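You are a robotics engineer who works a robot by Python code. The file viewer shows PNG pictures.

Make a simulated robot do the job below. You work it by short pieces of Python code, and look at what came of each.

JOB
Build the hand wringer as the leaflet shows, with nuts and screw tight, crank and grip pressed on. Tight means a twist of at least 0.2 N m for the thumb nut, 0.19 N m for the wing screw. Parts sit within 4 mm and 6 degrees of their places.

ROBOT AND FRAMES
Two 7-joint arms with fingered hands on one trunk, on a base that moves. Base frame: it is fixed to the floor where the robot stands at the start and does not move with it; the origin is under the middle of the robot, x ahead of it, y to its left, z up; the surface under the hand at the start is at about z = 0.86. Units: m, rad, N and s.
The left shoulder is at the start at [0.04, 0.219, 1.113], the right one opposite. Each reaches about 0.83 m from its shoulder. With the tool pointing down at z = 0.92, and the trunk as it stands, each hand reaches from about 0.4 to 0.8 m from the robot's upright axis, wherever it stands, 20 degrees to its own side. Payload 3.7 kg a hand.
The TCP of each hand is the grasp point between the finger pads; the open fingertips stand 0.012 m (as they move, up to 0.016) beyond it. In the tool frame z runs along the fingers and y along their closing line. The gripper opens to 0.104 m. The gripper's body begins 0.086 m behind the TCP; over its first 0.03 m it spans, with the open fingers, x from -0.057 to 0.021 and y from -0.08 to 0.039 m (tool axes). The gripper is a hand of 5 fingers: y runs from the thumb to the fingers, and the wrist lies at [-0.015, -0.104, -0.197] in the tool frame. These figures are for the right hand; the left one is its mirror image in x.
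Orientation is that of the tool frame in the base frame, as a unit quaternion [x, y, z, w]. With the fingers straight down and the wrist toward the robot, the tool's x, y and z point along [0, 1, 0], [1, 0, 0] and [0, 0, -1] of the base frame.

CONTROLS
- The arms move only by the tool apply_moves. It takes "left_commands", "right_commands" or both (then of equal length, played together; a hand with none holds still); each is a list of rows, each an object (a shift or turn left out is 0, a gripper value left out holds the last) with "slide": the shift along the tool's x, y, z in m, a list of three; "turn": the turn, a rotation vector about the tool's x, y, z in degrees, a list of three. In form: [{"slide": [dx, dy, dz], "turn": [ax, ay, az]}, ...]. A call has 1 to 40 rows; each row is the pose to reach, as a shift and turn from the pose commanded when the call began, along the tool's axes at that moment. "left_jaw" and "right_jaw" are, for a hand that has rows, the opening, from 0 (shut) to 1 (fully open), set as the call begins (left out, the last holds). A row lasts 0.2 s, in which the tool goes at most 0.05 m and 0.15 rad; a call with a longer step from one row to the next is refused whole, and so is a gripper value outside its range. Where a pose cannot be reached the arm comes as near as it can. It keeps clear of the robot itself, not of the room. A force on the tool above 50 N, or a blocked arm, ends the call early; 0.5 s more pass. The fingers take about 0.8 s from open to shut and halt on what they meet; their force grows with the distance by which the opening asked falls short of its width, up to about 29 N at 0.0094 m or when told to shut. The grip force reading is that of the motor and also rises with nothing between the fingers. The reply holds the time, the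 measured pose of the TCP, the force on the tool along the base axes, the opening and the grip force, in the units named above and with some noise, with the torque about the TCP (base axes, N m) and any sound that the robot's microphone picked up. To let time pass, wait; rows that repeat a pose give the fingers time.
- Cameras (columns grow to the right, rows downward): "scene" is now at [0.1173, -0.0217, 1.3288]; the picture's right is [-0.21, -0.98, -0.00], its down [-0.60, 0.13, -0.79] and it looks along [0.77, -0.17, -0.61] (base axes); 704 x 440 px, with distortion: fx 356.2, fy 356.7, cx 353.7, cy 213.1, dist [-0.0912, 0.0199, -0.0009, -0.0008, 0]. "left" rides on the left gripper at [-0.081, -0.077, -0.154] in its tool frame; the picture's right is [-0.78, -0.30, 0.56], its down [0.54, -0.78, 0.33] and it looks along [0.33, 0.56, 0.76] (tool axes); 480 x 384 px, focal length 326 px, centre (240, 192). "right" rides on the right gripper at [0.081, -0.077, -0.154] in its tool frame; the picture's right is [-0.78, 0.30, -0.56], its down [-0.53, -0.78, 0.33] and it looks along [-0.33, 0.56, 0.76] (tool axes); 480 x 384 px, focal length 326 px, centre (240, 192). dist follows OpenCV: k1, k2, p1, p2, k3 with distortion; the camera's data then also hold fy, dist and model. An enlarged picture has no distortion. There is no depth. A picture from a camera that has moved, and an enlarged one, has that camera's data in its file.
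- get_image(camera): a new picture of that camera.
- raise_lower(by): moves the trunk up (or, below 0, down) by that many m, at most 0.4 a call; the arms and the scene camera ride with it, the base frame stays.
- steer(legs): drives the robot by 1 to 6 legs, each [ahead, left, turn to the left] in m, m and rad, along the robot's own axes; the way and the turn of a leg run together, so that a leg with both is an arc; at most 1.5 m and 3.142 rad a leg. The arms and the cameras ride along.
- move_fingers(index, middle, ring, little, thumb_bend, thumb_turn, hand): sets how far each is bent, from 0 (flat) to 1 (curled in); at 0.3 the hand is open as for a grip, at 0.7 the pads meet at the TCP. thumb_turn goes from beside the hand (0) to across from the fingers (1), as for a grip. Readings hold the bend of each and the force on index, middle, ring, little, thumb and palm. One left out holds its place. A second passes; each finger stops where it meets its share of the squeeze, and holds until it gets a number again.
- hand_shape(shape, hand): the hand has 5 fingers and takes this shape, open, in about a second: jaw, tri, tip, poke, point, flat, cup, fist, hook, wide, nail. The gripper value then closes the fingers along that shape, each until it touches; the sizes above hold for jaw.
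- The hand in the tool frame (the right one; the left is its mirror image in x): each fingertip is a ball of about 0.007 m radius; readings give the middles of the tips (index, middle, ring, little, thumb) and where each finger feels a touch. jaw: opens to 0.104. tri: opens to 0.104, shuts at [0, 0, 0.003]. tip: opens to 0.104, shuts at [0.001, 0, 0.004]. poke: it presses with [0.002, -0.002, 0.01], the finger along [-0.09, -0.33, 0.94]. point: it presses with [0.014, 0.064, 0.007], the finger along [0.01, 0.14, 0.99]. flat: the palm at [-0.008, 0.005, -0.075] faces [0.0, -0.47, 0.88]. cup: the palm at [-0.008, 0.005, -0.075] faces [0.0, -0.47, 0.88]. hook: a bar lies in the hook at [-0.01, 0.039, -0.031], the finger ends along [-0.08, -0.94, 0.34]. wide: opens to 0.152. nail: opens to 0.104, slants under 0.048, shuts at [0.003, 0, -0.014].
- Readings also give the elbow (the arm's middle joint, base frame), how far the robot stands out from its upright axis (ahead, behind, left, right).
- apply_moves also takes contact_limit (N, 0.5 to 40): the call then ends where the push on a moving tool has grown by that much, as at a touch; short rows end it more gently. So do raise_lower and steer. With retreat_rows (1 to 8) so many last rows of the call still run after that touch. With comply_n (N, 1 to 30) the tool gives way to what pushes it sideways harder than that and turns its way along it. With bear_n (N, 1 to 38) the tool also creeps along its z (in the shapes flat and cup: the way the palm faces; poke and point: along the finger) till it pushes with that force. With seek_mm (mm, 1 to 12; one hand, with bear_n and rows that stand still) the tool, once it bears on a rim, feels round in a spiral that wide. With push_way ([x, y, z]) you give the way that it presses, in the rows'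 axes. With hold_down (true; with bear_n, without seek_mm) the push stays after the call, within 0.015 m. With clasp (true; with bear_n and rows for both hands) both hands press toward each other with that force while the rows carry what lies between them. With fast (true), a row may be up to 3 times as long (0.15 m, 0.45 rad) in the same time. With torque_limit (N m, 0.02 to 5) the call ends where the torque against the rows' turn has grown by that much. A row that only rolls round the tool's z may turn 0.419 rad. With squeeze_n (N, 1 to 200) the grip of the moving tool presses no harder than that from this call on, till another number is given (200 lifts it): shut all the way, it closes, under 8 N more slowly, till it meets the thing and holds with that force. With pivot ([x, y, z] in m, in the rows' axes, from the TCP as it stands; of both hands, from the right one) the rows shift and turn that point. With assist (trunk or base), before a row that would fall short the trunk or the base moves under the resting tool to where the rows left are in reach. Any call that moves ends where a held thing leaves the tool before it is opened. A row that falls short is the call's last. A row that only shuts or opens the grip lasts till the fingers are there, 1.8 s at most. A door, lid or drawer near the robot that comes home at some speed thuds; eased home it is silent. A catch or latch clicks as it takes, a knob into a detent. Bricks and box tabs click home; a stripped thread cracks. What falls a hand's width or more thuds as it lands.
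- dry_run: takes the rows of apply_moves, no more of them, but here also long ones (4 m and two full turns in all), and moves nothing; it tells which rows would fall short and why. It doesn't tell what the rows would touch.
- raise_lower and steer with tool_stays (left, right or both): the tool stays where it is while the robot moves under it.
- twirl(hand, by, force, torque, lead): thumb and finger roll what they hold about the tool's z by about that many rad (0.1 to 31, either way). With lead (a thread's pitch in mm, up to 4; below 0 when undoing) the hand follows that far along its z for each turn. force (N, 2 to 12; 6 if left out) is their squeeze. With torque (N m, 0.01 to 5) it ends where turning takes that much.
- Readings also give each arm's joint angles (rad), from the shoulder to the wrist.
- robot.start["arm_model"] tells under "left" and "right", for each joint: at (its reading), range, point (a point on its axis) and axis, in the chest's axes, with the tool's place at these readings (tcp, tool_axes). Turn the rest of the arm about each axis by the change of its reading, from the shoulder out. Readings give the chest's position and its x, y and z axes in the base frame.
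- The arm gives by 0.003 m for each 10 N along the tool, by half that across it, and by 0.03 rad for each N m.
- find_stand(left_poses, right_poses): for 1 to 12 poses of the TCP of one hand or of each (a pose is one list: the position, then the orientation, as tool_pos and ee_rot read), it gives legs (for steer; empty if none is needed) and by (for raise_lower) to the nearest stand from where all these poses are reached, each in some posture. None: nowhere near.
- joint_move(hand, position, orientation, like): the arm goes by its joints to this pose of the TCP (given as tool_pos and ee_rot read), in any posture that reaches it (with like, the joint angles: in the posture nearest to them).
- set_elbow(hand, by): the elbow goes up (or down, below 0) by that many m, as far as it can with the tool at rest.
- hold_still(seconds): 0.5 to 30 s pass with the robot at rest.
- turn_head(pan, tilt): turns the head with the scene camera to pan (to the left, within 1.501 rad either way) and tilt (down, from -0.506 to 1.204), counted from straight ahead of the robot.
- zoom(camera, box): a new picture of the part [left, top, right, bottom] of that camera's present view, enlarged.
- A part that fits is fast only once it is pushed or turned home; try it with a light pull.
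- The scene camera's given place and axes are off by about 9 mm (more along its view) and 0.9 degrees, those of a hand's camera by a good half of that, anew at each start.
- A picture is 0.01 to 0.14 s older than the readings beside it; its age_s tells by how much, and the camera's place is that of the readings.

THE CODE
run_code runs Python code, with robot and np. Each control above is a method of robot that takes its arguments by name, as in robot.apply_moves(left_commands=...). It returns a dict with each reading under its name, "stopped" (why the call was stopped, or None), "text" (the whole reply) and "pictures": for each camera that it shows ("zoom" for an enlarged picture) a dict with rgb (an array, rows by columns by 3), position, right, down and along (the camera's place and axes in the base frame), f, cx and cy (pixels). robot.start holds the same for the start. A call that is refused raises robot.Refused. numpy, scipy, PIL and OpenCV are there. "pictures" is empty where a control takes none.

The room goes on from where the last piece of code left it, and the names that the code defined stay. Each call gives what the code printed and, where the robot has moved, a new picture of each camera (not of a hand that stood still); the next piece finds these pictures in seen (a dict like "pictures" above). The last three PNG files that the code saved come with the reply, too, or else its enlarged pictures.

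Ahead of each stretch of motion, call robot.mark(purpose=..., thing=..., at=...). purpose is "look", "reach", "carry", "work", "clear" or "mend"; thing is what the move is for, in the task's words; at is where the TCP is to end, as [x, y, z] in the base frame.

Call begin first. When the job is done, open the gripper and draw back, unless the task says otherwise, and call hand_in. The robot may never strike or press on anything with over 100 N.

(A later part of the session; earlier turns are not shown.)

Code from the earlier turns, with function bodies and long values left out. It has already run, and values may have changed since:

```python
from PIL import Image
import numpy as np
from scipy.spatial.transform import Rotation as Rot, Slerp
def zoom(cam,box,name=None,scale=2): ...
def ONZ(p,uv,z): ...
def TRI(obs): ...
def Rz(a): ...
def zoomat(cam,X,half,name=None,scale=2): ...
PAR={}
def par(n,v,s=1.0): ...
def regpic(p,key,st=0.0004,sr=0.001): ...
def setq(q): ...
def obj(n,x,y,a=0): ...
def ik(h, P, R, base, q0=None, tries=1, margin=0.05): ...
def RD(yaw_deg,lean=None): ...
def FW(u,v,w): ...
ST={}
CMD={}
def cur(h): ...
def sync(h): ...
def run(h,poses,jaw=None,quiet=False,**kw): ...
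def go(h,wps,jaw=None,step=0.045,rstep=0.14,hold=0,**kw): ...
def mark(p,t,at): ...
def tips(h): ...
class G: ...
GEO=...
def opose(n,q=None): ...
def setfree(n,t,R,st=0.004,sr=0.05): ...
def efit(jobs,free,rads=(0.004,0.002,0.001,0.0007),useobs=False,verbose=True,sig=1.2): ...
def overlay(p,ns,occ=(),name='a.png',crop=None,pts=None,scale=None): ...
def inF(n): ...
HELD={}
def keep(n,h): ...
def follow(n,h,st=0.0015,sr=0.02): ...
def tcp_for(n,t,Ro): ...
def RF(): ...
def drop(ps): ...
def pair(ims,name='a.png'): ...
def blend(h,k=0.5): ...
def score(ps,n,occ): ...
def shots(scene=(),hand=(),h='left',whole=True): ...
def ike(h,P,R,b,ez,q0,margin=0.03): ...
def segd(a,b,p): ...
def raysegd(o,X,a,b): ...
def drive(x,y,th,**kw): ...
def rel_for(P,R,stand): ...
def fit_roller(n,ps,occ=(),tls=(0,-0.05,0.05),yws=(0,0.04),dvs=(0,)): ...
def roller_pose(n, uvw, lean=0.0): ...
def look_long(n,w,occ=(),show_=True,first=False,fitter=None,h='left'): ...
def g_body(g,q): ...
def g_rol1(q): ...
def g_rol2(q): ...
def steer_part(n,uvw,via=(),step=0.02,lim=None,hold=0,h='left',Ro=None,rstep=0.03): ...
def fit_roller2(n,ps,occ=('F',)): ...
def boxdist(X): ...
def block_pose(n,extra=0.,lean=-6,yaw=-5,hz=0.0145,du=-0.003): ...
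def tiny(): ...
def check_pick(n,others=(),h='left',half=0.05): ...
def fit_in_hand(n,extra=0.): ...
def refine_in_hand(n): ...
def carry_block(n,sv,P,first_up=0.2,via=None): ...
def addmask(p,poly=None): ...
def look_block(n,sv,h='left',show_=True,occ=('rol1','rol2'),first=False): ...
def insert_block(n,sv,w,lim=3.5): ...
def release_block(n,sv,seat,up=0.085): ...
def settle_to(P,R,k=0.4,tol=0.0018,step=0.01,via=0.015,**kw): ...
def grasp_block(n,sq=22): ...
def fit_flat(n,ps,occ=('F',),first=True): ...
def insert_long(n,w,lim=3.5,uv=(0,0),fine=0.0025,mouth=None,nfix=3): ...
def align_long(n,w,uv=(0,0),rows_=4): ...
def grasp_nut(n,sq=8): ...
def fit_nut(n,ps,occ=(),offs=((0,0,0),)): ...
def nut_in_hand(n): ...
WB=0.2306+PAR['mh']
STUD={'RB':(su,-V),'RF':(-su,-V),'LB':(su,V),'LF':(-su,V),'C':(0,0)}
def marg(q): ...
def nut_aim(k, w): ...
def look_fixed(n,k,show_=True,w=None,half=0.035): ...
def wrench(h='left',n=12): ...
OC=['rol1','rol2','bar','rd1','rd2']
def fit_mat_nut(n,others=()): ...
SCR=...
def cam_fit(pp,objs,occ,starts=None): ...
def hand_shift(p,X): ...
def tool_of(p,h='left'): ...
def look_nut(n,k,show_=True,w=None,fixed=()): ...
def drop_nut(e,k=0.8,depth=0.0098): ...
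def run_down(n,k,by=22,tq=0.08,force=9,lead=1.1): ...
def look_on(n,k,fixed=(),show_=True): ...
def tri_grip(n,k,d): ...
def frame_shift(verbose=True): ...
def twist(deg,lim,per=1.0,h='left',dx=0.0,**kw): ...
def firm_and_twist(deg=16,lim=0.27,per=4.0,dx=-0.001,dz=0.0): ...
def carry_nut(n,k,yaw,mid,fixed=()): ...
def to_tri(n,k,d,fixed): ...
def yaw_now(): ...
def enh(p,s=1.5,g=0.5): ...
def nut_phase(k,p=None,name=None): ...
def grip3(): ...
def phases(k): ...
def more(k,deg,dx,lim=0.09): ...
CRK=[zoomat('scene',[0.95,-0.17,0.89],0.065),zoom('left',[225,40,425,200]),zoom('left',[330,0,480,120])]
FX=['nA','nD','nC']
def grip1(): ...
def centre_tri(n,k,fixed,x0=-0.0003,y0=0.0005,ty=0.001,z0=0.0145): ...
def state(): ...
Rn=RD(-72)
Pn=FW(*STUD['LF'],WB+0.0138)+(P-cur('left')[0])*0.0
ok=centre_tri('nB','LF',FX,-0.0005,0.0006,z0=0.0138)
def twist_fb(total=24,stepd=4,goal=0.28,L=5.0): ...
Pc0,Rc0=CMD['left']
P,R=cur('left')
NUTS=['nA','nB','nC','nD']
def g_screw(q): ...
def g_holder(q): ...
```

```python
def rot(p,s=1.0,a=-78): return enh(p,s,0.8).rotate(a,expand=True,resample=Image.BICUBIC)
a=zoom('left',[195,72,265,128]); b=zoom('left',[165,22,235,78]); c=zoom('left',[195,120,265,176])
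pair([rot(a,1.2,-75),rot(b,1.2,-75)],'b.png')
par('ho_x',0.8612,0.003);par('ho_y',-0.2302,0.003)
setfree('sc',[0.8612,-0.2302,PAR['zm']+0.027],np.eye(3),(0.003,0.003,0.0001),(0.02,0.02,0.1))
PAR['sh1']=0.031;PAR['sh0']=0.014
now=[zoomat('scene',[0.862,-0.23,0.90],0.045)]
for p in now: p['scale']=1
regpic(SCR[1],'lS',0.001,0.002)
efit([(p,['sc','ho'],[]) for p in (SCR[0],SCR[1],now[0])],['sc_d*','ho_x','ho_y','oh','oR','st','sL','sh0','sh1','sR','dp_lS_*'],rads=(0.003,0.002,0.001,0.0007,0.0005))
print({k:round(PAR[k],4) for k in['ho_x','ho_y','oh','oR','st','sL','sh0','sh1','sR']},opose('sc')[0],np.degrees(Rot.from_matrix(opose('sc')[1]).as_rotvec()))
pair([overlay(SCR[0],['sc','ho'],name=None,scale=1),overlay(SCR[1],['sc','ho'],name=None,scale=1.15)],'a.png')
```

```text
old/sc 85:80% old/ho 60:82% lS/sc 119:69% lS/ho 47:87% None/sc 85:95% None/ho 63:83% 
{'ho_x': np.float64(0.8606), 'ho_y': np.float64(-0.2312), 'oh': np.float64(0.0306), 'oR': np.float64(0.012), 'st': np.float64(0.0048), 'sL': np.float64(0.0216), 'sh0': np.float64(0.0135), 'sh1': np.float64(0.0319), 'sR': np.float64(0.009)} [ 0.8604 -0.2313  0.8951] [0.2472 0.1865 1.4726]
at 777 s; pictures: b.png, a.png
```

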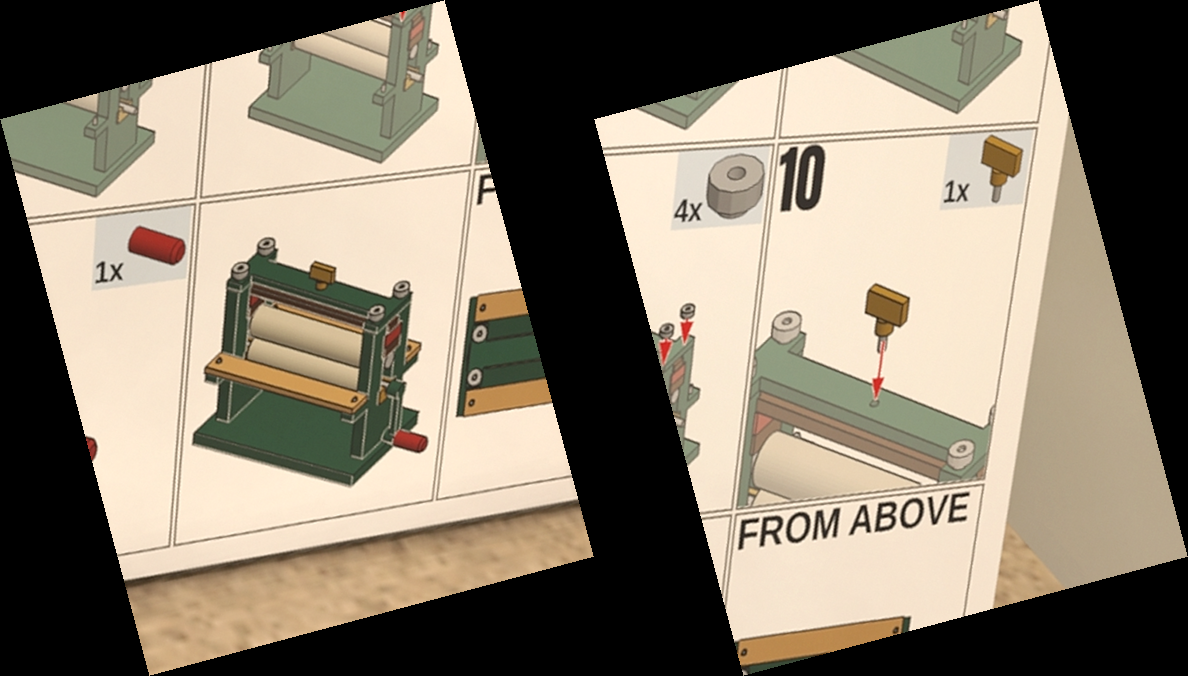

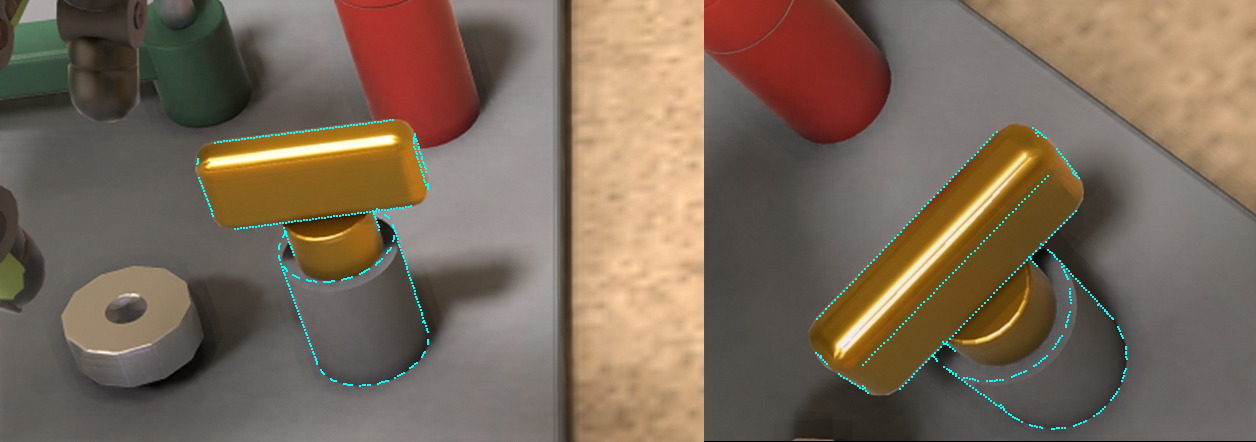

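```python
b=(*ST['robot x, y, heading'],1.226)
Pc=FW(0,0,WB+0.03)
for d_ in (1,-1):
    q=np.array([1.8,0.35,-1.4,1.85,1.5,-1.35,0.9])
    for y in np.arange(-45,-45+d_*200,d_*20):
        q,e,el=ik('left',Pc,RD(y),b,q); print(y,np.round(q,2),round(e,4),np.round(el,2))
        if e>0.002: break
ts,Rs=opose('sc'); ys=np.degrees(Rot.from_matrix(Rs).as_rotvec()[2])
Rg=RD(ys,lean=Rz(np.radians(ys))@np.array([0,0,0]))
Pg=ts+[0,0,PAR['sh1']-0.005]
mark('reach','wing screw',Pg)
wp=[(np.array([0.76,-0.25,1.10]),RD(-25)),(Pg+[-0.006,0,0.075],Rg),(Pg+[0,0,0.025],Rg)]
r=go('left',wp,jaw=0.27,step=0.042,hold=2); print(np.array(r['left_fingertips'])[[0,1,4]].tolist())
ps=shots(scene=[(Pg,0.05)],hand=[(170,150,400,334)])
pair([overlay(ps[0],['sc','ho'],name=None,scale=1,pts=tips('left')[[0,1,4]]),overlay(ps[1],['sc','ho'],name=None,scale=1.15,pts=tips('left')[[0,1,4]])],'a.png'); drop(ps)
```

```text
-45 [ 1.83  0.39 -1.48  2.    1.29 -1.36  1.14] 0.0002 [ 0.56 -0.15  1.31]
-25 [ 1.89  0.29 -1.52  1.98  1.26 -1.55  1.52] 0.0 [ 0.55 -0.18  1.32]
-5 [ 1.92  0.17 -1.54  1.9   1.31 -1.74  1.85] 0.0 [ 0.55 -0.22  1.34]
15 [ 1.93  0.06 -1.56  1.77  1.4  -1.91  2.14] 0.0001 [ 0.54 -0.26  1.34]
35 [ 2.01 -0.04 -1.66  1.61  1.59 -1.96  2.41] 0.0 [ 0.52 -0.28  1.36]
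55 [ 2.09 -0.13 -1.8   1.43  1.83 -1.96  2.63] 0.0 [ 0.5  -0.31  1.38]
75 [ 2.15 -0.22 -1.95  1.25  2.09 -1.96  2.82] 0.0001 [ 0.48 -0.33  1.39]
95 [ 2.22 -0.32 -2.19  1.08  2.43 -1.93  2.95] 0.0 [ 0.46 -0.35  1.4 ]
115 [ 2.3  -0.35 -2.47  1.03  2.81 -1.87  2.95] 0.0271 [ 0.44 -0.35  1.41]
-45 [ 1.83  0.39 -1.48  2.    1.29 -1.36  1.14] 0.0002 [ 0.56 -0.15  1.31]
-65 [ 1.77  0.46 -1.43  1.95  1.43 -1.2   0.69] 0.0 [ 0.56 -0.13  1.29]
-85 [ 1.71  0.47 -1.38  1.85  1.64 -1.14  0.19] 0.0 [ 0.56 -0.13  1.27]
-105 [ 1.64  0.43 -1.32  1.71  1.86 -1.22 -0.29] 0.0 [ 0.57 -0.14  1.25]
-125 [ 1.6   0.35 -1.27  1.53  2.01 -1.39 -0.7 ] 0.0 [ 0.57 -0.17  1.24]
-145 [ 1.6   0.23 -1.25  1.35  2.11 -1.6  -1.06] 0.0 [ 0.57 -0.21  1.24]
-165 [ 1.61  0.11 -1.25  1.17  2.15 -1.82 -1.38] 0.0002 [ 0.56 -0.24  1.25]
-185 [ 1.71  0.01 -1.43  1.02  2.27 -1.96 -1.76] 0.0001 [ 0.55 -0.28  1.27]
-205 [ 1.98 -0.13 -1.95  0.91  2.62 -1.96 -2.3 ] 0.0002 [ 0.52 -0.31  1.34]
-225 [ 2.16 -0.3  -2.32  0.91  2.81 -1.96 -2.8 ] 0.002 [ 0.47 -0.35  1.38]
t 780.7 stopped: None
left P [ 0.8621 -0.2285  0.9474] F [0.2, 0.4, 0.4] M [0.0, 0.0, 0.03] w 0.0267 g 0.1 ff [0.0, 0.1, 0.1, 0.1, 0.0, 0.0] q [ 1.4   0.8  -1.54  1.31  0.95 -1.02  0.97]
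   err mm [1.7 2.8 0.4] deg [ 0.08  0.08 -0.01] elbow [0.5347, -0.0307, 1.185]
  * left_mean force: [0.14, -0.28, -0.04]
  * right_mean force: [0.06, 0.03, -0.1]
  * left joints allow a turn about the tool's z of: [1.396, -1.396]
[[-0.0082, 0.0212, 0.0045], [0.0089, 0.021, 0.0041], [-0.0005, -0.0217, 0.0027]]
at 781 s; pictures: scene, left, a.png
```

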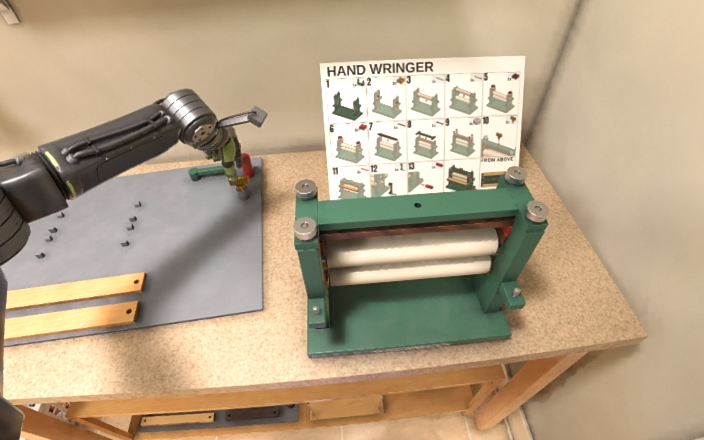

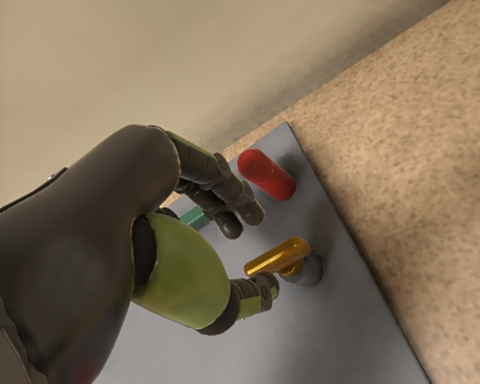

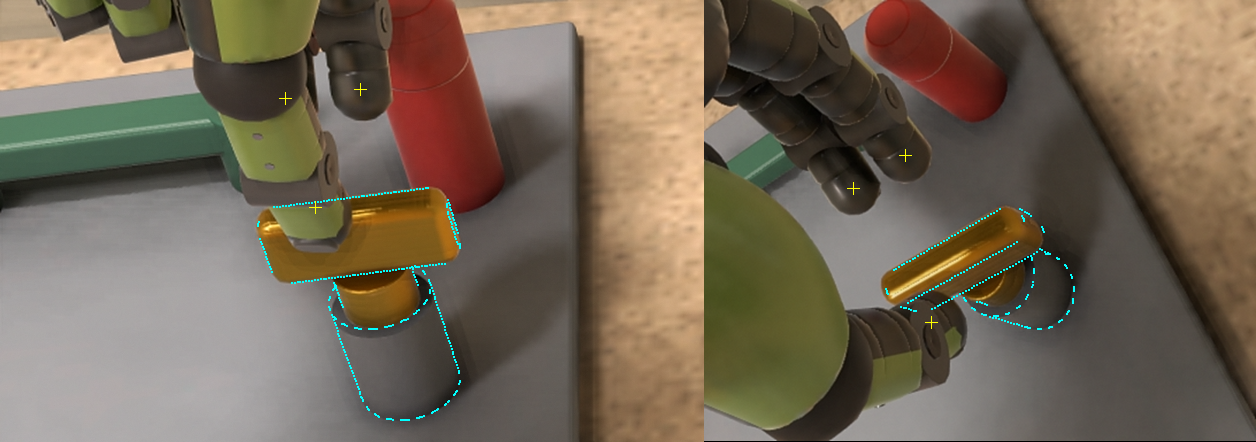

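```python
settle_to(Pg,Rg,k=0.5,tol=0.0012)
r=run('left',[CMD['left']]*2,jaw=0.0,squeeze_n=14); state()
setfree('sc',ts,Rs); keep('sc','left'); print(HELD['sc'][0])
mark('carry','wing screw',FW(0,0,WB+0.03))
blend('left',0.5); P=CMD['left'][0].copy()
r=go('left',[(P+[0,0,0.012],None),(P+[0,0,0.042],None)],step=0.008,contact_limit=5); state()
par('sl2',0.021,0.004)
follow('sc','left',0.002,0.04)
ps=shots(scene=[(opose('sc')[0],0.045)],hand=[(200,195,350,315)])
pair([overlay(ps[0],['sc','ho'],name=None,scale=1),overlay(ps[1],['sc','ho'],name=None,scale=1.15)],'a.png')
```

```text
err [-0.1  1.  -0.6] [0.1, 0.1, 0.0, 0.0, 0.0, 0.0] [0.0, 0.3, 0.5]
t 783.8 stopped: None
left P [ 0.8606 -0.2314  0.9204] F [0.9, -0.8, 0.5] M [0.0, -0.09, 0.02] w 0.0050 g 14.4 ff [8.6, 6.7, 0.0, 0.0, 13.4, 0.0] q [ 1.35  0.78 -1.55  1.29  0.92 -0.98  1.  ]
   err mm [ 0.2 -0.1 -1.6] deg [ 0.    0.   -0.01] elbow [0.533, -0.0335, 1.1717]
  * left_mean force: [0.98, -0.09, 0.0]
  * left_touch: [[-0.009, 0.0046, 0.0048], [0.0085, 0.0044, 0.0043], -, -, [0.0001, -0.0068, 0.0024]]
  * right_mean force: [-0.02, -0.25, -0.1]
  * left joints allow a turn about the tool's z of: [1.396, -1.396]
T 0.02 g 14.4 ff [8.6, 6.7, 13.4] tips [[-9.0, 7.2], [8.3, 8.0], [0.7, -11.5]] F [-0.8  0.9 -0.5]
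[ 0.0001 -0.0002  0.0253]
t 785.9 stopped: None
left P [ 0.8593 -0.2317  0.9641] F [-0.5, -0.5, -0.2] M [-0.01, -0.01, 0.0] w 0.0031 g 13.7 ff [7.5, 5.8, 0.0, 0.0, 13.4, 0.0] q [ 1.41  0.81 -1.51  1.34  0.96 -1.07  0.96]
   err mm [-1.2 -0.4  0.9] deg [ 0.08  0.08 -0.01] elbow [0.5295, -0.0295, 1.1879]
  * left_touch: [[-0.0084, 0.0018, 0.0052], [0.0094, 0.0029, 0.0039], -, -, [-0.0018, -0.0072, 0.0024]]
  * left joints allow a turn about the tool's z of: [1.396, -1.396]
T 0.00 g 13.7 ff [7.5, 5.8, 13.4] tips [[-8.6, 6.8], [8.3, 8.0], [0.3, -11.8]] F [-0.5 -0.5  0.2]
at 786 s; pictures: scene, left, a.png
```

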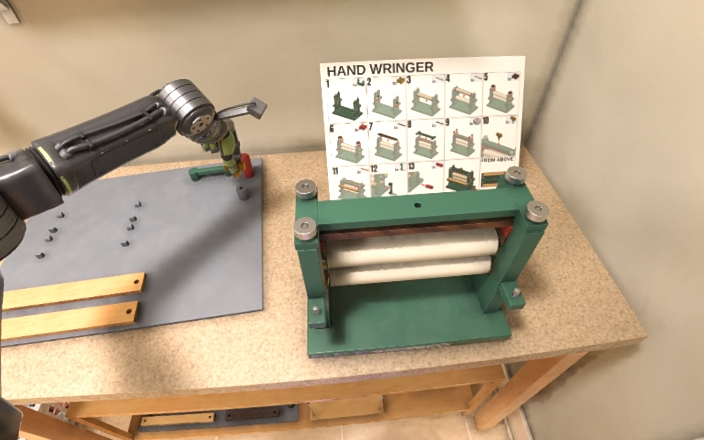

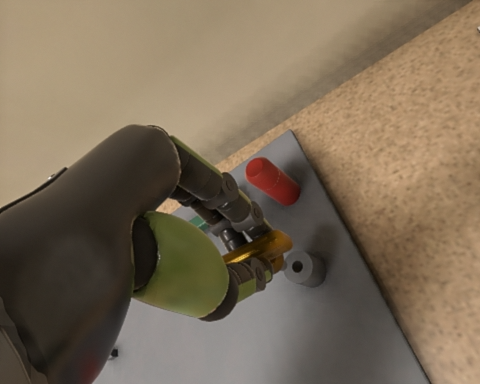

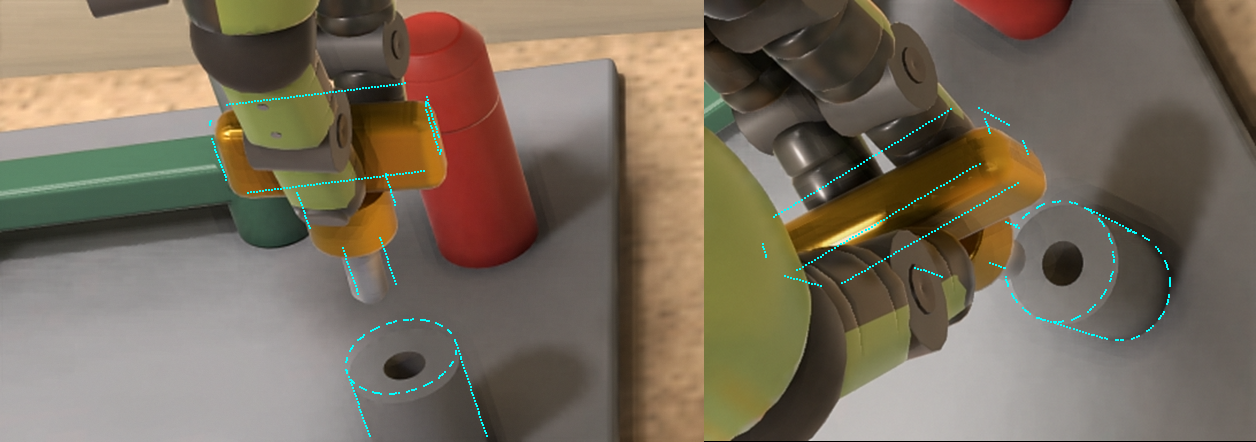

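```python
par('sh0',0.0099,0.001);par('sh1',0.0283,0.001);par('sl2',0.017,0.003);par('sR',0.0088,0.0007);par('sr2',0.004,0.0004)
_gs=g_screw
def g_screw2(q):
    g=_gs(q); g.circle([0,0,0.0003],[0,0,1],q['sR']-0.0002,16); g.circle([0,0,-q['sl2']+0.0005],[0,0,1],q['sr2']-0.0005,10); return g
GEO['sc']=g_screw2
def g_handL(q):
    # rough occluder: the three gripping fingers and the thumb's ball, in the tool frame
    g=G(); ft=np.array(ST['left_fingertips'])
    for i,d in((0,[0,0.024,-0.034]),(1,[0,0.024,-0.034]),(4,[-0.002,-0.022,-0.036])):
        d=np.array(d); u=d/np.linalg.norm(d); g.cyl(ft[i]-u*0.009,ft[i]+d*1.6,0.0105,False)
    g.cyl([-0.004,-0.04,-0.03],[-0.004,-0.04,-0.1],0.019,False); g.edge([0,0,-0.2],[0,0,-0.2001])
    return g
GEO['hand']=g_handL
def hand_occ(p): P,R=tool_of(p); setfree('hand',P,R)
hand_occ(ps[1]); P,R=tool_of(ps[1]); best=None
for dy in(-0.002,-0.003):
  for tl in(0,0.06,-0.06,0.12):
    Ro=R@Rot.from_rotvec([tl,0,0]).as_matrix()@HELD['sc'][1]
    t=P+R@np.array([0,dy,0.004])-Ro@np.array([0,0,0.0185])
    setfree('sc',t,Ro,0.002,0.08); PAR['sl2']=0.017
    efit([(p,['sc'],['hand']) for p in ps],['sc_d*','sl2'],rads=(0.002,0.0012,0.0008,0.0005),verbose=False); s_=score(ps,'sc',['hand'])
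    if best is None or s_>best[0]: best=(s_,opose('sc'),PAR['sl2'])
setfree('sc',*best[1],0.001,0.03); PAR['sl2']=best[2]
efit([(p,['sc'],['hand']) for p in ps],['sc_d*','sl2','sh0','sh1','sR','sr2'],rads=(0.0008,0.0005,0.0005))
t,Ro=opose('sc'); HELD['sc']=(R.T@(t-P),R.T@Ro)
print(best[0],{k:round(PAR[k],4) for k in['sl2','sh0','sh1','sR','sr2']},np.round(HELD['sc'][0],4),np.degrees(Rot.from_matrix(Ro).as_rotvec()))
pair([overlay(ps[0],['sc','ho'],['hand'],name=None,scale=1),overlay(ps[1],['sc','ho'],['hand'],name=None,scale=1.15)],'a.png')
```

```text
s257/sc 45:87% l258/sc 37:54% 
0.5342625462270514 {'sl2': np.float64(0.0167), 'sh0': np.float64(0.0098), 'sh1': np.float64(0.0284), 'sR': np.float64(0.0087), 'sr2': np.float64(0.004)} [-0.0003 -0.0018  0.0231] [ 3.368  -0.2809 -0.5945]
at 786 s; pictures: a.png
```

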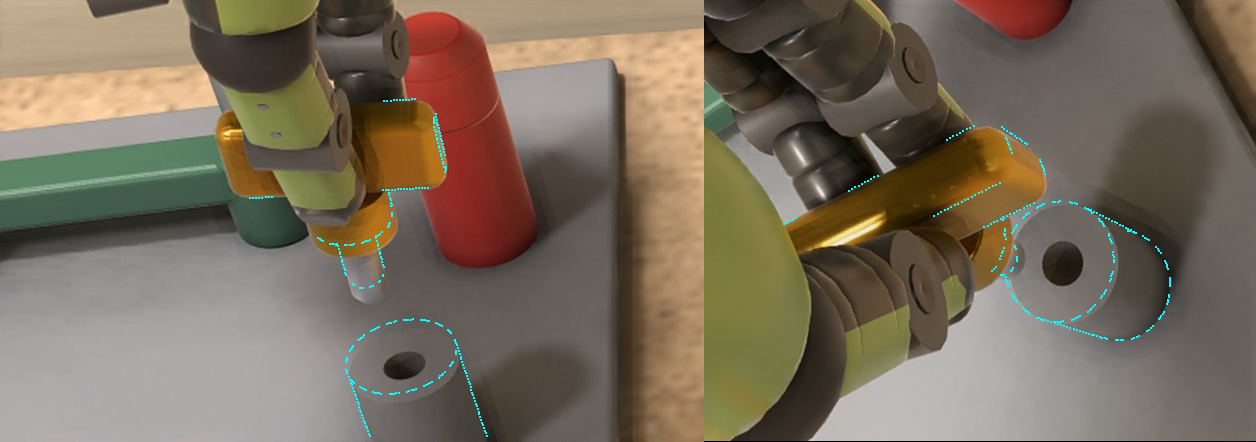

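```python
drop(ps)
A=zoomat('scene',opose('sc')[0]+[0,0,0.004],0.028,scale=1); B=zoom('left',[235,215,315,279],scale=1)
pair([enh(A,1.1,0.7),enh(B,1.26,0.6)],'a.png')
```

```text
at 786 s; pictures: a.png
```

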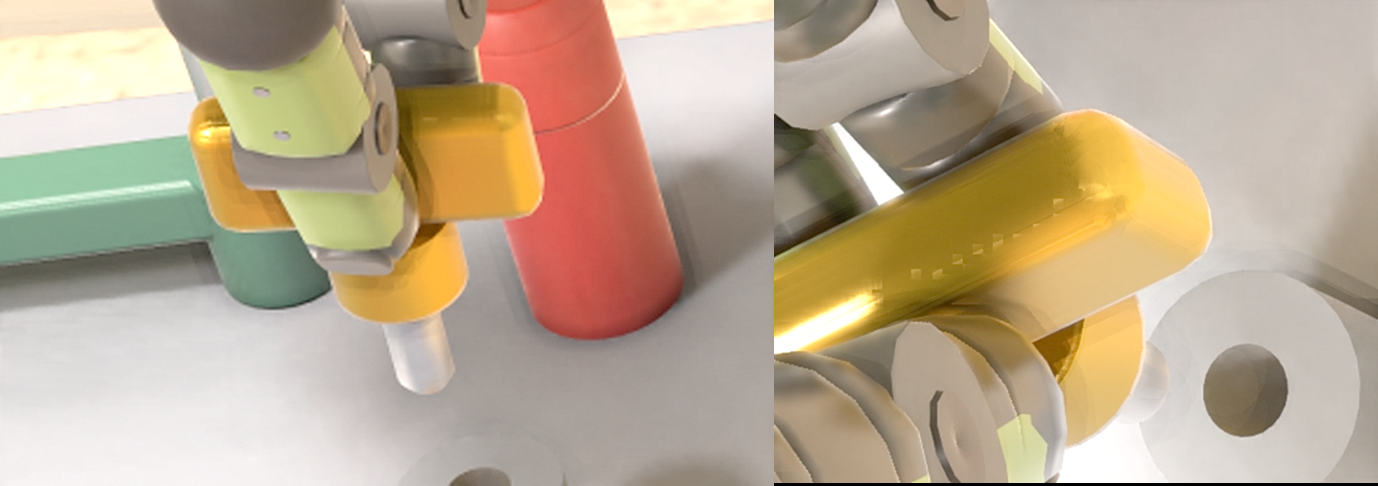

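```python
fa_=lambda u,v:(u/1.1,v/1.1); fb_=lambda u,v:((u-774)/1.26,v/1.26)
tip,e1=TRI([(A,fa_(425,378)),(B,fb_(1137,383))]); col,e2=TRI([(A,fa_(402,281)),(B,fb_(1060,350))])
P,R=tool_of(B); print(R.T@(tip-P),e1,R.T@(col-P),e2,np.linalg.norm(tip-col))
t,Ro=opose('sc'); wc=t+Ro@np.array([0,0,0.019]); print('wing centre',R.T@(wc-P))
ax=(wc-tip)/np.linalg.norm(wc-tip); print(ax,np.linalg.norm(wc-col))
from scipy.spatial.transform import Rotation as Rot
Rn_=Rot.align_vectors([ax],[Ro[:,2]])[0].as_matrix()@Ro
c0=wc-ax*np.dot(wc-col,ax); hc=np.dot(wc-col,ax)
par('sh0',hc-0.0093,0.001);par('sh1',hc+0.0093,0.001);par('sl2',np.dot(c0-tip,ax),0.001)
setfree('sc',c0,Rn_,0.001,0.04); A['key']='A';B['key']='B'
efit([(p,['sc'],['hand']) for p in (A,B)],['sc_d*','sl2','sh0','sh1','sR','sr2','sL','st'],rads=(0.001,0.0006,0.0004,0.0003))
t,Ro=opose('sc'); HELD['sc']=(R.T@(t-P),R.T@Ro)
print({k:round(PAR[k],4) for k in['sl2','sh0','sh1','sR','sr2','sL','st']},np.round(HELD['sc'][0],4),np.degrees(Rot.from_matrix(Ro).as_rotvec()))
pair([overlay(A,['sc'],['hand'],name=None,scale=1.1),overlay(B,['sc'],['hand'],name=None,scale=1.26)],'a.png')
```

```text
[ 0.0013 -0.001   0.0443] [[0.9, 0.2], [-1.1, 0.3]] [-0.0006 -0.0025  0.0255] [[1.8, 0.5], [-2.5, 0.6]] 0.018928954186379778
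wing centre [-0.0014 -0.002   0.0042]
[-0.0207 -0.0684  0.9974] 0.021349957643318176
A/sc 79:52% B/sc 91:86% 
{'sl2': np.float64(0.0189), 'sh0': np.float64(0.012), 'sh1': np.float64(0.0311), 'sR': np.float64(0.0091), 'sr2': np.float64(0.0039), 'sL': np.float64(0.0217), 'st': np.float64(0.0046)} [ 0.0001 -0.0016  0.0257] [ 2.7219 -0.414  -1.7894]
at 786 s; pictures: a.png
```

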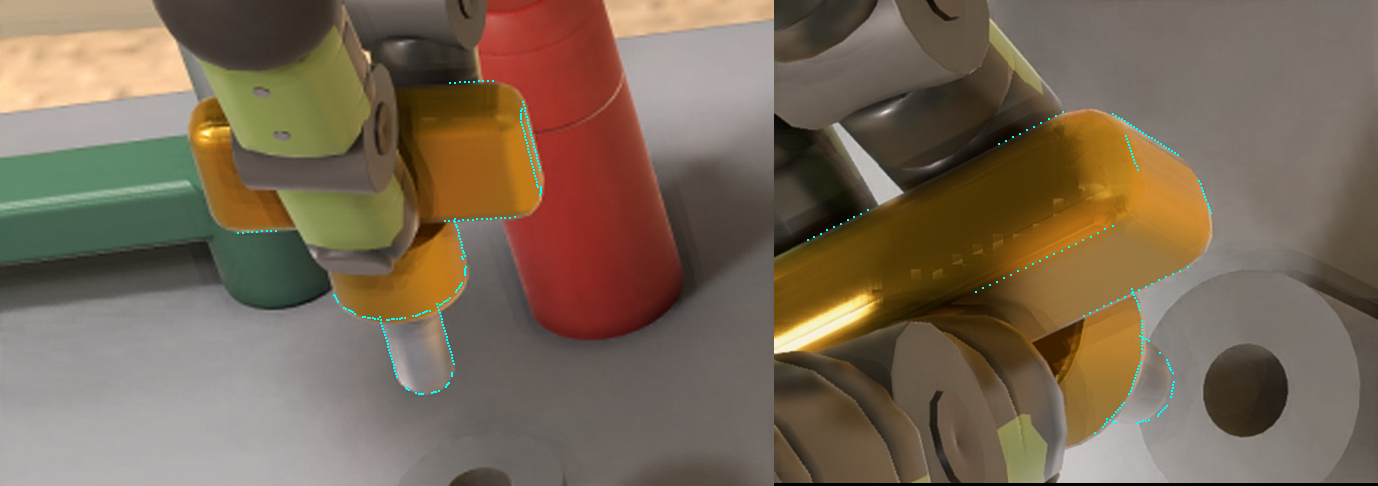

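```python
def screw_pose(w,yaw):
    # tool pose that holds the screw upright over the hole, collar bottom at height w, wing at yaw (deg)
    return tcp_for('sc',FW(0,0,w),Rz(np.radians(yaw)))
Pt,Rt=screw_pose(WB+PAR['sl2']+0.007,10)
sync('left'); P0=CMD['left'][0]
mark('carry','wing screw',FW(0,0,WB+0.032))
wp=[(P0+[-0.01,0,0.06],None),(np.array([0.76,-0.28,1.15]),RD(5)),(np.array([0.655,-0.41,1.205]),Rt),(Pt+[0.012,0.012,0.03],Rt),(Pt+[0,0,0.012],Rt)]
r=go('left',wp,step=0.04,quiet=True); print(r['stopped'])
r=go('left',[(Pt,Rt)],step=0.005,hold=2,contact_limit=3)
def look_screw(fit=True,show_=True):
    ps=shots(scene=[(FW(0,0,WB+0.02),0.04),(FW(0,0,0.2),0.16)],hand=[(215,200,335,296),(0,0,480,384)]); setq(PAR)
    P,R=tool_of(ps[2]); hand_occ(ps[2])
    setfree('sc',P+R@HELD['sc'][0],R@HELD['sc'][1],0.0015,0.04)
    for p in ps[2:]: addmask(p)
    s1=cam_fit(ps[2:],['F','beam']+NUTS,OC+['sc','hand']); s0=cam_fit(ps[:2],['F','beam']+NUTS,OC+['sc','hand'],[(0,0)])
    for p in ps: p.pop('mask',None)
    Pv=hand_shift(ps[3],P); setfree('hand',Pv,R); best=None
    for o in [(0,0,0),(0.001,0,0),(-0.001,0,0),(0,0.001,0),(0,-0.001,0)]:
        setfree('sc',Pv+R@HELD['sc'][0]+o,R@HELD['sc'][1],0.0015,0.05)
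        efit([(p,['sc'],['hand','beam']) for p in (ps[0],ps[2])],['sc_d*'],rads=(0.0015,0.001,0.0006,0.0004),verbose=False); s_=score([ps[0],ps[2]],'sc',['hand','beam'])
        if best is None or s_>best[0]: best=(s_,opose('sc'))
    t,Ro=best[1]; setfree('sc',t,Ro); HELD['sc']=(R.T@(t-Pv),R.T@Ro)
    e=RF().T@(t+Ro@np.array([0,0,-PAR['sl2']])-FW(0,0,WB))
    print('scores %.2f %.2f %.2f'%(best[0],s1,s0),'in hand',np.round(HELD['sc'][0]*1000,1),'tip-hole mm',np.round(e*1000,1),'collar',np.round((inF('sc')[0]-[0,0,WB])*1000,1),'rot',np.round(inF('sc')[1],1),'fit-cmd',np.round(RF().T@(Pv-CMD['left'][0])*1000,1))
    if show_: pair([overlay(ps[0],['beam','sc'],OC+['hand'],name=None,scale=1),overlay(ps[2],['beam','sc'],OC+['hand'],name=None,scale=1.15)],'a.png')
    drop(ps); return e
e=look_screw()
```

```text
None
t 790.9 stopped: None
left P [ 0.5535 -0.5225  1.1585] F [0.1, 1.5, -1.4] M [-0.02, 0.01, 0.0] w 0.0027 g 14.0 ff [8.4, 5.2, 0.0, 0.0, 13.3, 0.1] q [ 2.1   0.09 -1.65  1.79  1.52 -1.75  2.12]
   err mm [ 1.6 -3.2  0.4] deg [ 0.08  0.03 -0.17] elbow [0.5216, -0.2377, 1.3831]
  * left_mean force: [0.03, -0.12, -0.89]
  * left_touch: [[-0.0088, 0.0031, 0.0054], [0.009, 0.0039, 0.0035], -, -, [-0.0013, -0.0069, 0.0038]]
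  * right_mean force: [-0.14, 0.04, -0.02]
  * left joints allow a turn about the tool's z of: [4.363, -1.396]
scores 0.63 0.91 0.73 in hand [ 1.1 -2.9 26. ] tip-hole mm [-2.  -2.2  8.6] collar [-0.8 -2.1 27.5] rot [ 0.1  3.8 16.6] fit-cmd [ 0.8 -2.7  1.9]
at 791 s; pictures: scene, left, a.png
```

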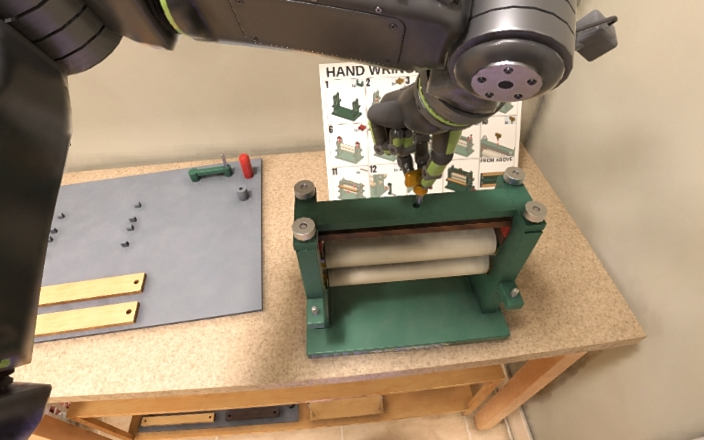

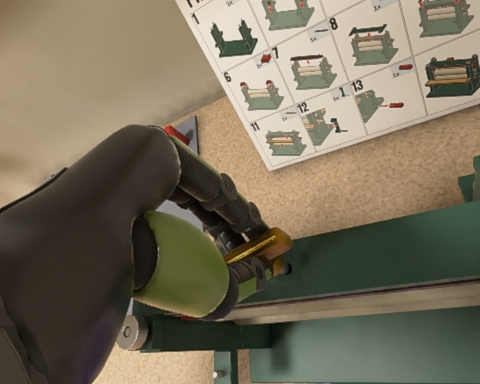

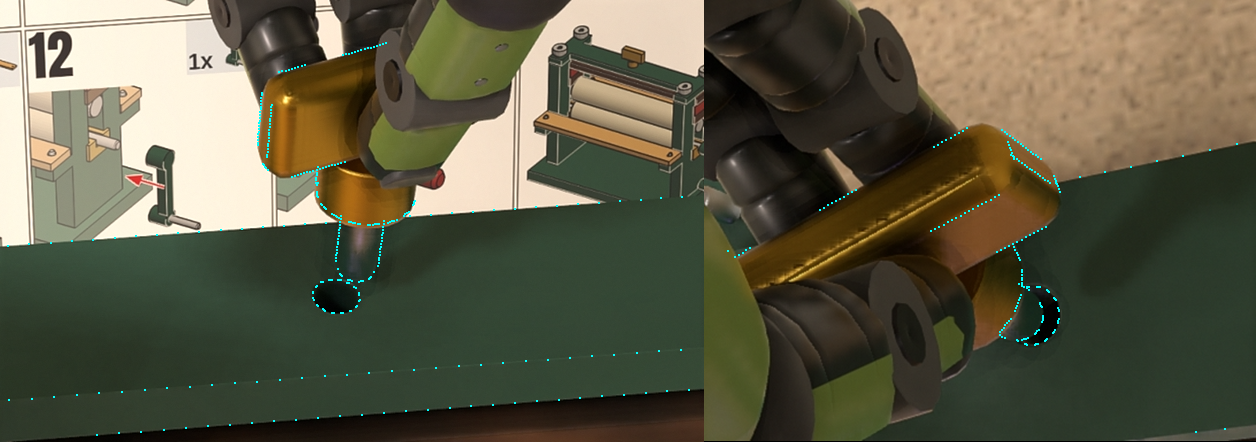

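```python
Ro=RF()@Rz(np.radians(16.6))
steer_part('sc',(0,-0.0007,WB+PAR['sl2']+0.0035),step=0.002,lim=3,hold=2,Ro=Ro,rstep=0.02)
e=look_screw()
```

```text
t 792.3 stopped: None
left P [ 0.5507 -0.5184  1.1527] F [0.1, 1.1, -1.1] M [0.0, 0.0, -0.01] w 0.0028 g 14.3 ff [8.9, 5.5, 0.0, 0.0, 14.4, 0.1] q [ 2.11  0.08 -1.67  1.84  1.48 -1.75  2.18]
   err mm [-0.5 -0.4 -0.6] deg [ 0.11 -0.03 -0.32] elbow [0.5217, -0.2399, 1.3873]
  * left_mean force: [0.55, -0.02, -0.66]
  * left_touch: [[-0.0093, 0.0018, 0.0049], [0.0096, 0.003, 0.0036], -, -, [-0.0005, -0.0071, 0.0029]]
  * right_mean force: [-0.09, 0.05, 0.47]
  * left joints allow a turn about the tool's z of: [4.538, -1.396]
scores 0.72 0.96 0.73 in hand [ 0.8 -3.2 26.3] tip-hole mm [-0.5 -0.1  2.3] collar [-0.9  0.2 21.2] rot [-1.2 -0.8 13.6] fit-cmd [ 0.  -1.4  1. ]
at 792 s; pictures: scene, left, a.png
```

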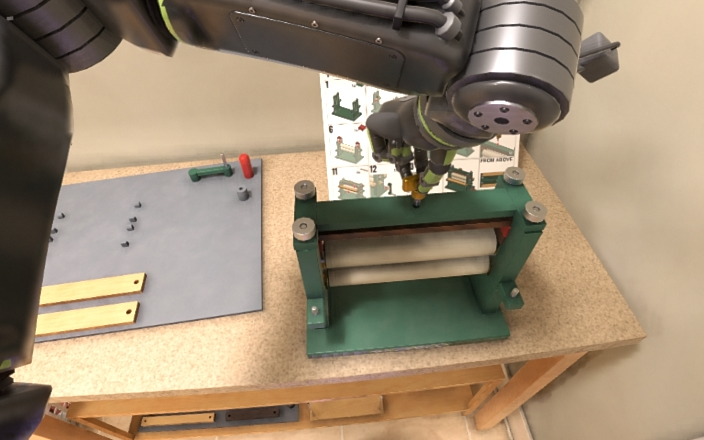

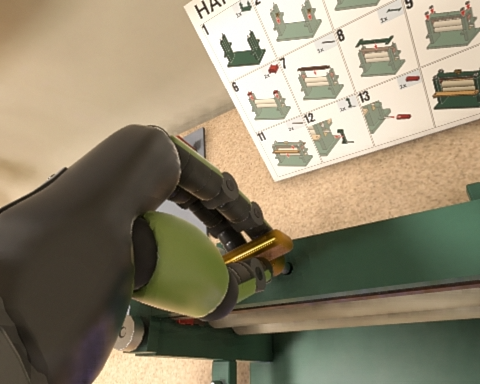

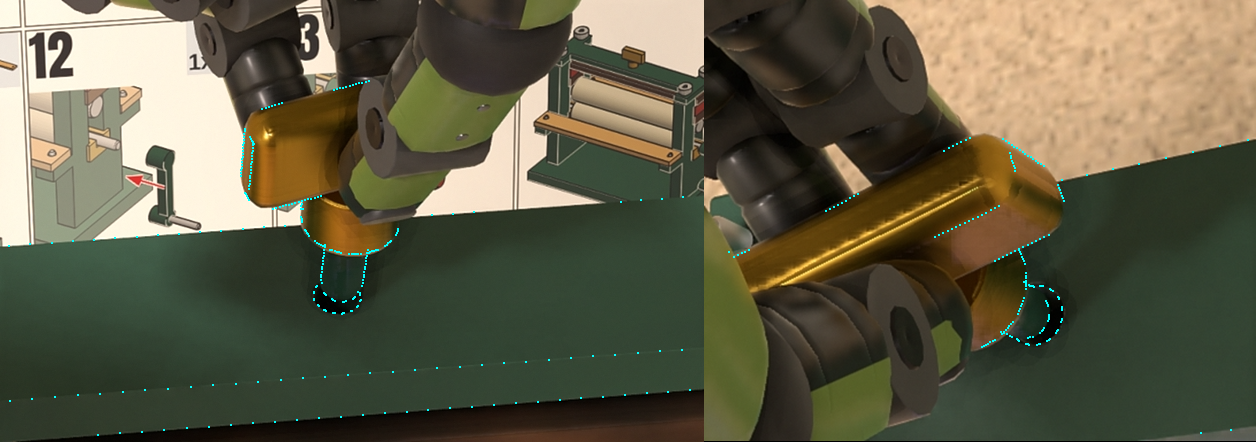

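```python
r=drop_nut(e,k=0.8,depth=0.016)
e=look_screw()
```

```text
t 795.5 stopped: stopped in row 13 (left hand): the force on the tool changed by as much as was asked; the commanded pose now lies on the row's line, as far along as the tool got
left P [ 0.553  -0.5203  1.1374] F [-0.3, 0.4, -1.3] M [0.01, 0.0, 0.03] w 0.0025 g 14.1 ff [8.7, 6.2, 0.0, 0.1, 14.8, 0.1] q [ 2.08  0.08 -1.69  1.86  1.45 -1.74  2.21]
   err mm [ 1.3 -2.3  2.5] deg [ 0.1  -0.02 -0.16] elbow [0.527, -0.2444, 1.3789]
  * left_touch: [[-0.009, 0.002, 0.0039], [0.009, 0.0033, 0.0042], -, -, [-0.0009, -0.0063, 0.0021]]
  * left joints allow a turn about the tool's z of: [4.712, -1.396]
  * stopped in row 13 (left hand): the force on the tool changed by as much as was asked; the commanded pose now lies on the row's line, as far along as the tool got
moved [  2.4  -1.7 -15.3]
scores 0.70 0.98 0.73 in hand [ 0.3 -3.9 26. ] tip-hole mm [ -0.2  -0.1 -13.3] collar [-0.   0.2  5.6] rot [-1.   0.6 13.2] fit-cmd [-0.5  1.4  1.1]
at 795 s; pictures: scene, left, a.png
```

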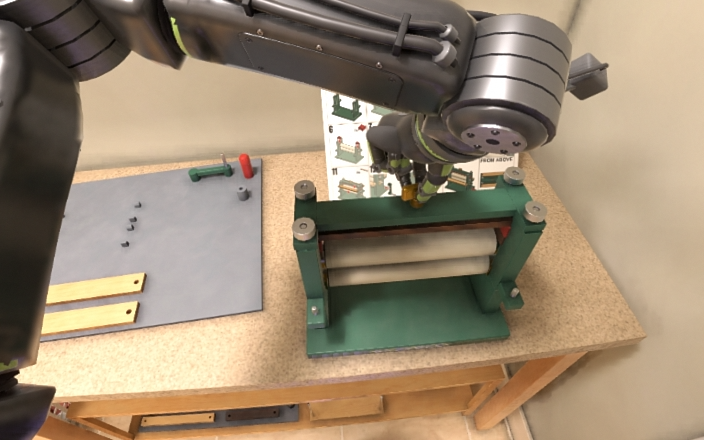

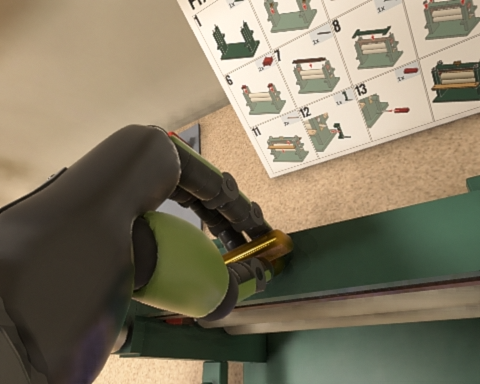

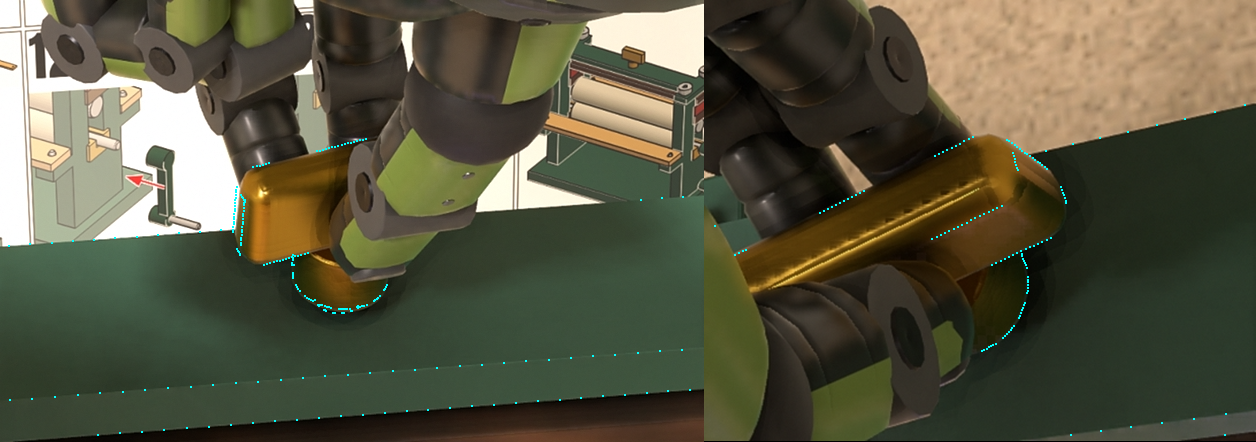

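```python
mark('work','wing screw',FW(0,0,WB+0.028))
AX=FW(0,0,0)
def orbit(deg,dz=0.0,per=8.0,P=None,R=None,cor=np.zeros(3)):
    if P is None: P,R=CMD['left']
    N=int(np.ceil(abs(deg)/per)); out=[]
    for i in range(N):
        f=(i+1)/N; Q=Rz(np.radians(-deg*f)); c=np.array([AX[0],AX[1],P[2]])
        # cor: the part of the commanded offset that is only the trunk's error, faded out along the way
        out.append((c+Q@(P+cor-c)-cor*(1-f)+[0,0,dz*f],Q@R))
    return out
r=run('left',[CMD['left']]*3,bear_n=2.5,quiet=True); print(r['left_contact_force'],cur('left')[0])
P,R=CMD['left']; off=R@HELD['sc'][0]; cor=AX-(P+off); cor[2]=0; print('cor',cor*1000)
r=run('left',orbit(88,cor=cor),bear_n=2.5,torque_limit=0.12); print(yaw_now()); state()
e=look_screw()
```

```text
[0.2, 0.1, 1.7] [ 0.553  -0.5203  1.1371]
cor [-0.4908  1.286   0.    ]
t 799.1 stopped: None
left P [ 0.5527 -0.5223  1.1368] F [2.3, -2.5, 0.3] M [0.0, -0.02, 0.07] w 0.0024 g 14.4 ff [10.4, 5.7, 0.0, 0.1, 13.5, 0.1] q [ 1.8   0.52 -1.5   1.92  1.6  -1.    0.43]
   err mm [ 0.5  0.6 -0.3] deg [ 0.2  -0.13 -0.17] elbow [0.5566, -0.1099, 1.2891]
  * left_touch: [[-0.0093, 0.004, 0.005], [0.0087, 0.0033, 0.0043], -, -, [-0.001, -0.0069, 0.0032]]
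  * left joints allow a turn about the tool's z of: [2.967, -3.142]
-75.07963095243257
T 0.07 g 14.4 ff [10.4, 5.7, 13.5] tips [[-8.4, 8.6], [8.0, 7.7], [-1.5, -11.7]] F [ 1.6  3.  -0.2]
scores 0.54 0.78 0.83 in hand [-0.5 -2.9 25.9] tip-hole mm [ -0.1   0.7 -14.4] collar [-0.   0.2  4.5] rot [  1.3   1.2 -71.7] fit-cmd [-0.   0.7  0.3]
at 799 s; pictures: scene, left, a.png
```

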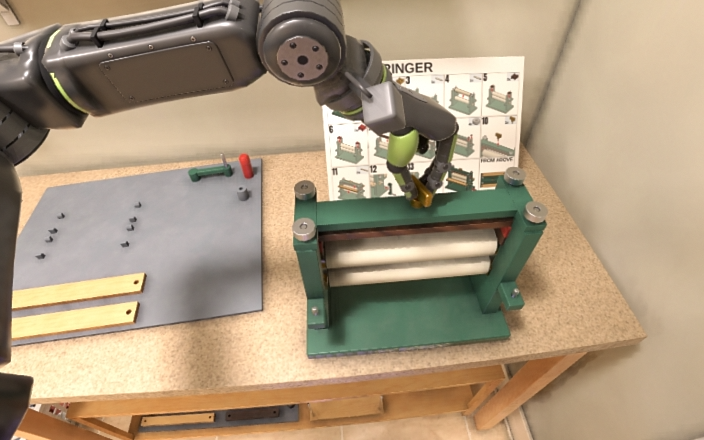

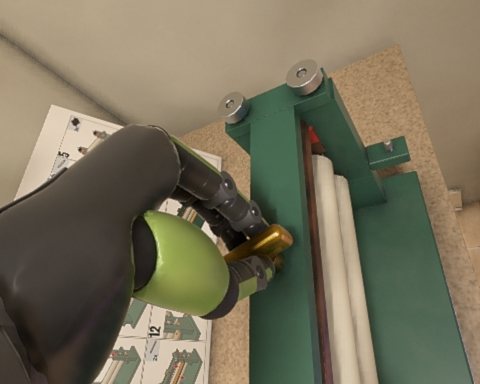

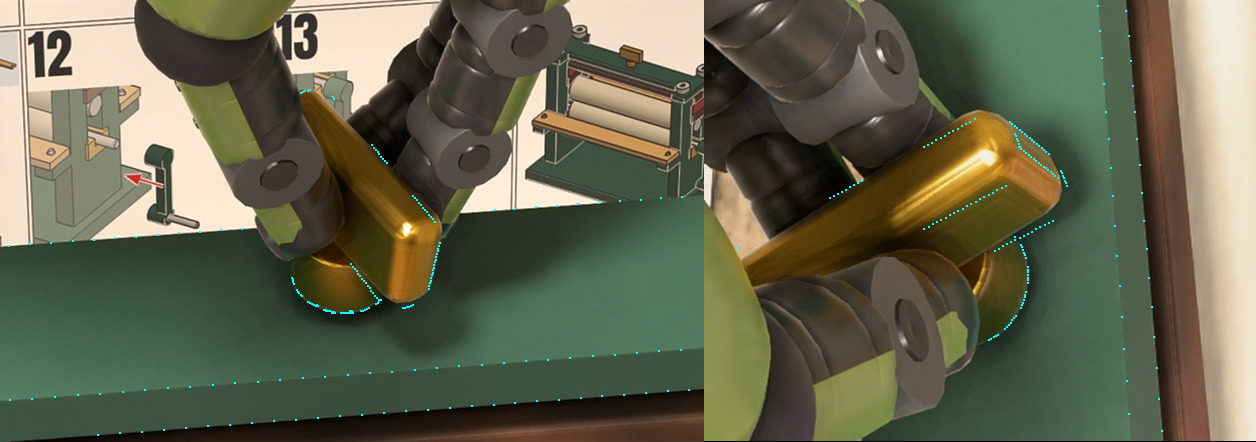

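```python
r=run('left',orbit(92),bear_n=2.5,torque_limit=0.12); print(yaw_now()); state()
e=look_screw()
```

```text
t 802.2 stopped: None
left P [ 0.5485 -0.5232  1.1361] F [4.1, -2.9, -0.2] M [-0.04, -0.03, 0.05] w 0.0027 g 14.5 ff [8.7, 5.2, 0.0, 0.0, 15.6, 0.0] q [ 1.6   0.05 -1.23  1.08  2.17 -1.9  -1.39]
   err mm [-0.3 -0.1 -0.7] deg [-0.16 -0.01  0.17] elbow [0.562, -0.2596, 1.2408]
  * left_touch: [[-0.009, 0.0019, 0.0039], [0.0078, 0.0032, 0.0039], -, -, [-0.0001, -0.0069, 0.0028]]
  * left joints allow a turn about the tool's z of: [0.524, -4.363]
-166.9134571680709
T 0.05 g 14.5 ff [8.7, 5.2, 15.6] tips [[-9.1, 7.2], [8.0, 7.7], [0.3, -12.1]] F [ 3.7 -3.3 -0.2]
scores 0.51 0.83 0.80 in hand [ 0.7 -3.8 25.9] tip-hole mm [  0.8  -0.3 -14.5] collar [0.3 0.1 4.3] rot [   2.1   -1.8 -163.1] fit-cmd [-0.2  1.2  0.9]
at 802 s; pictures: scene, left, a.png
```

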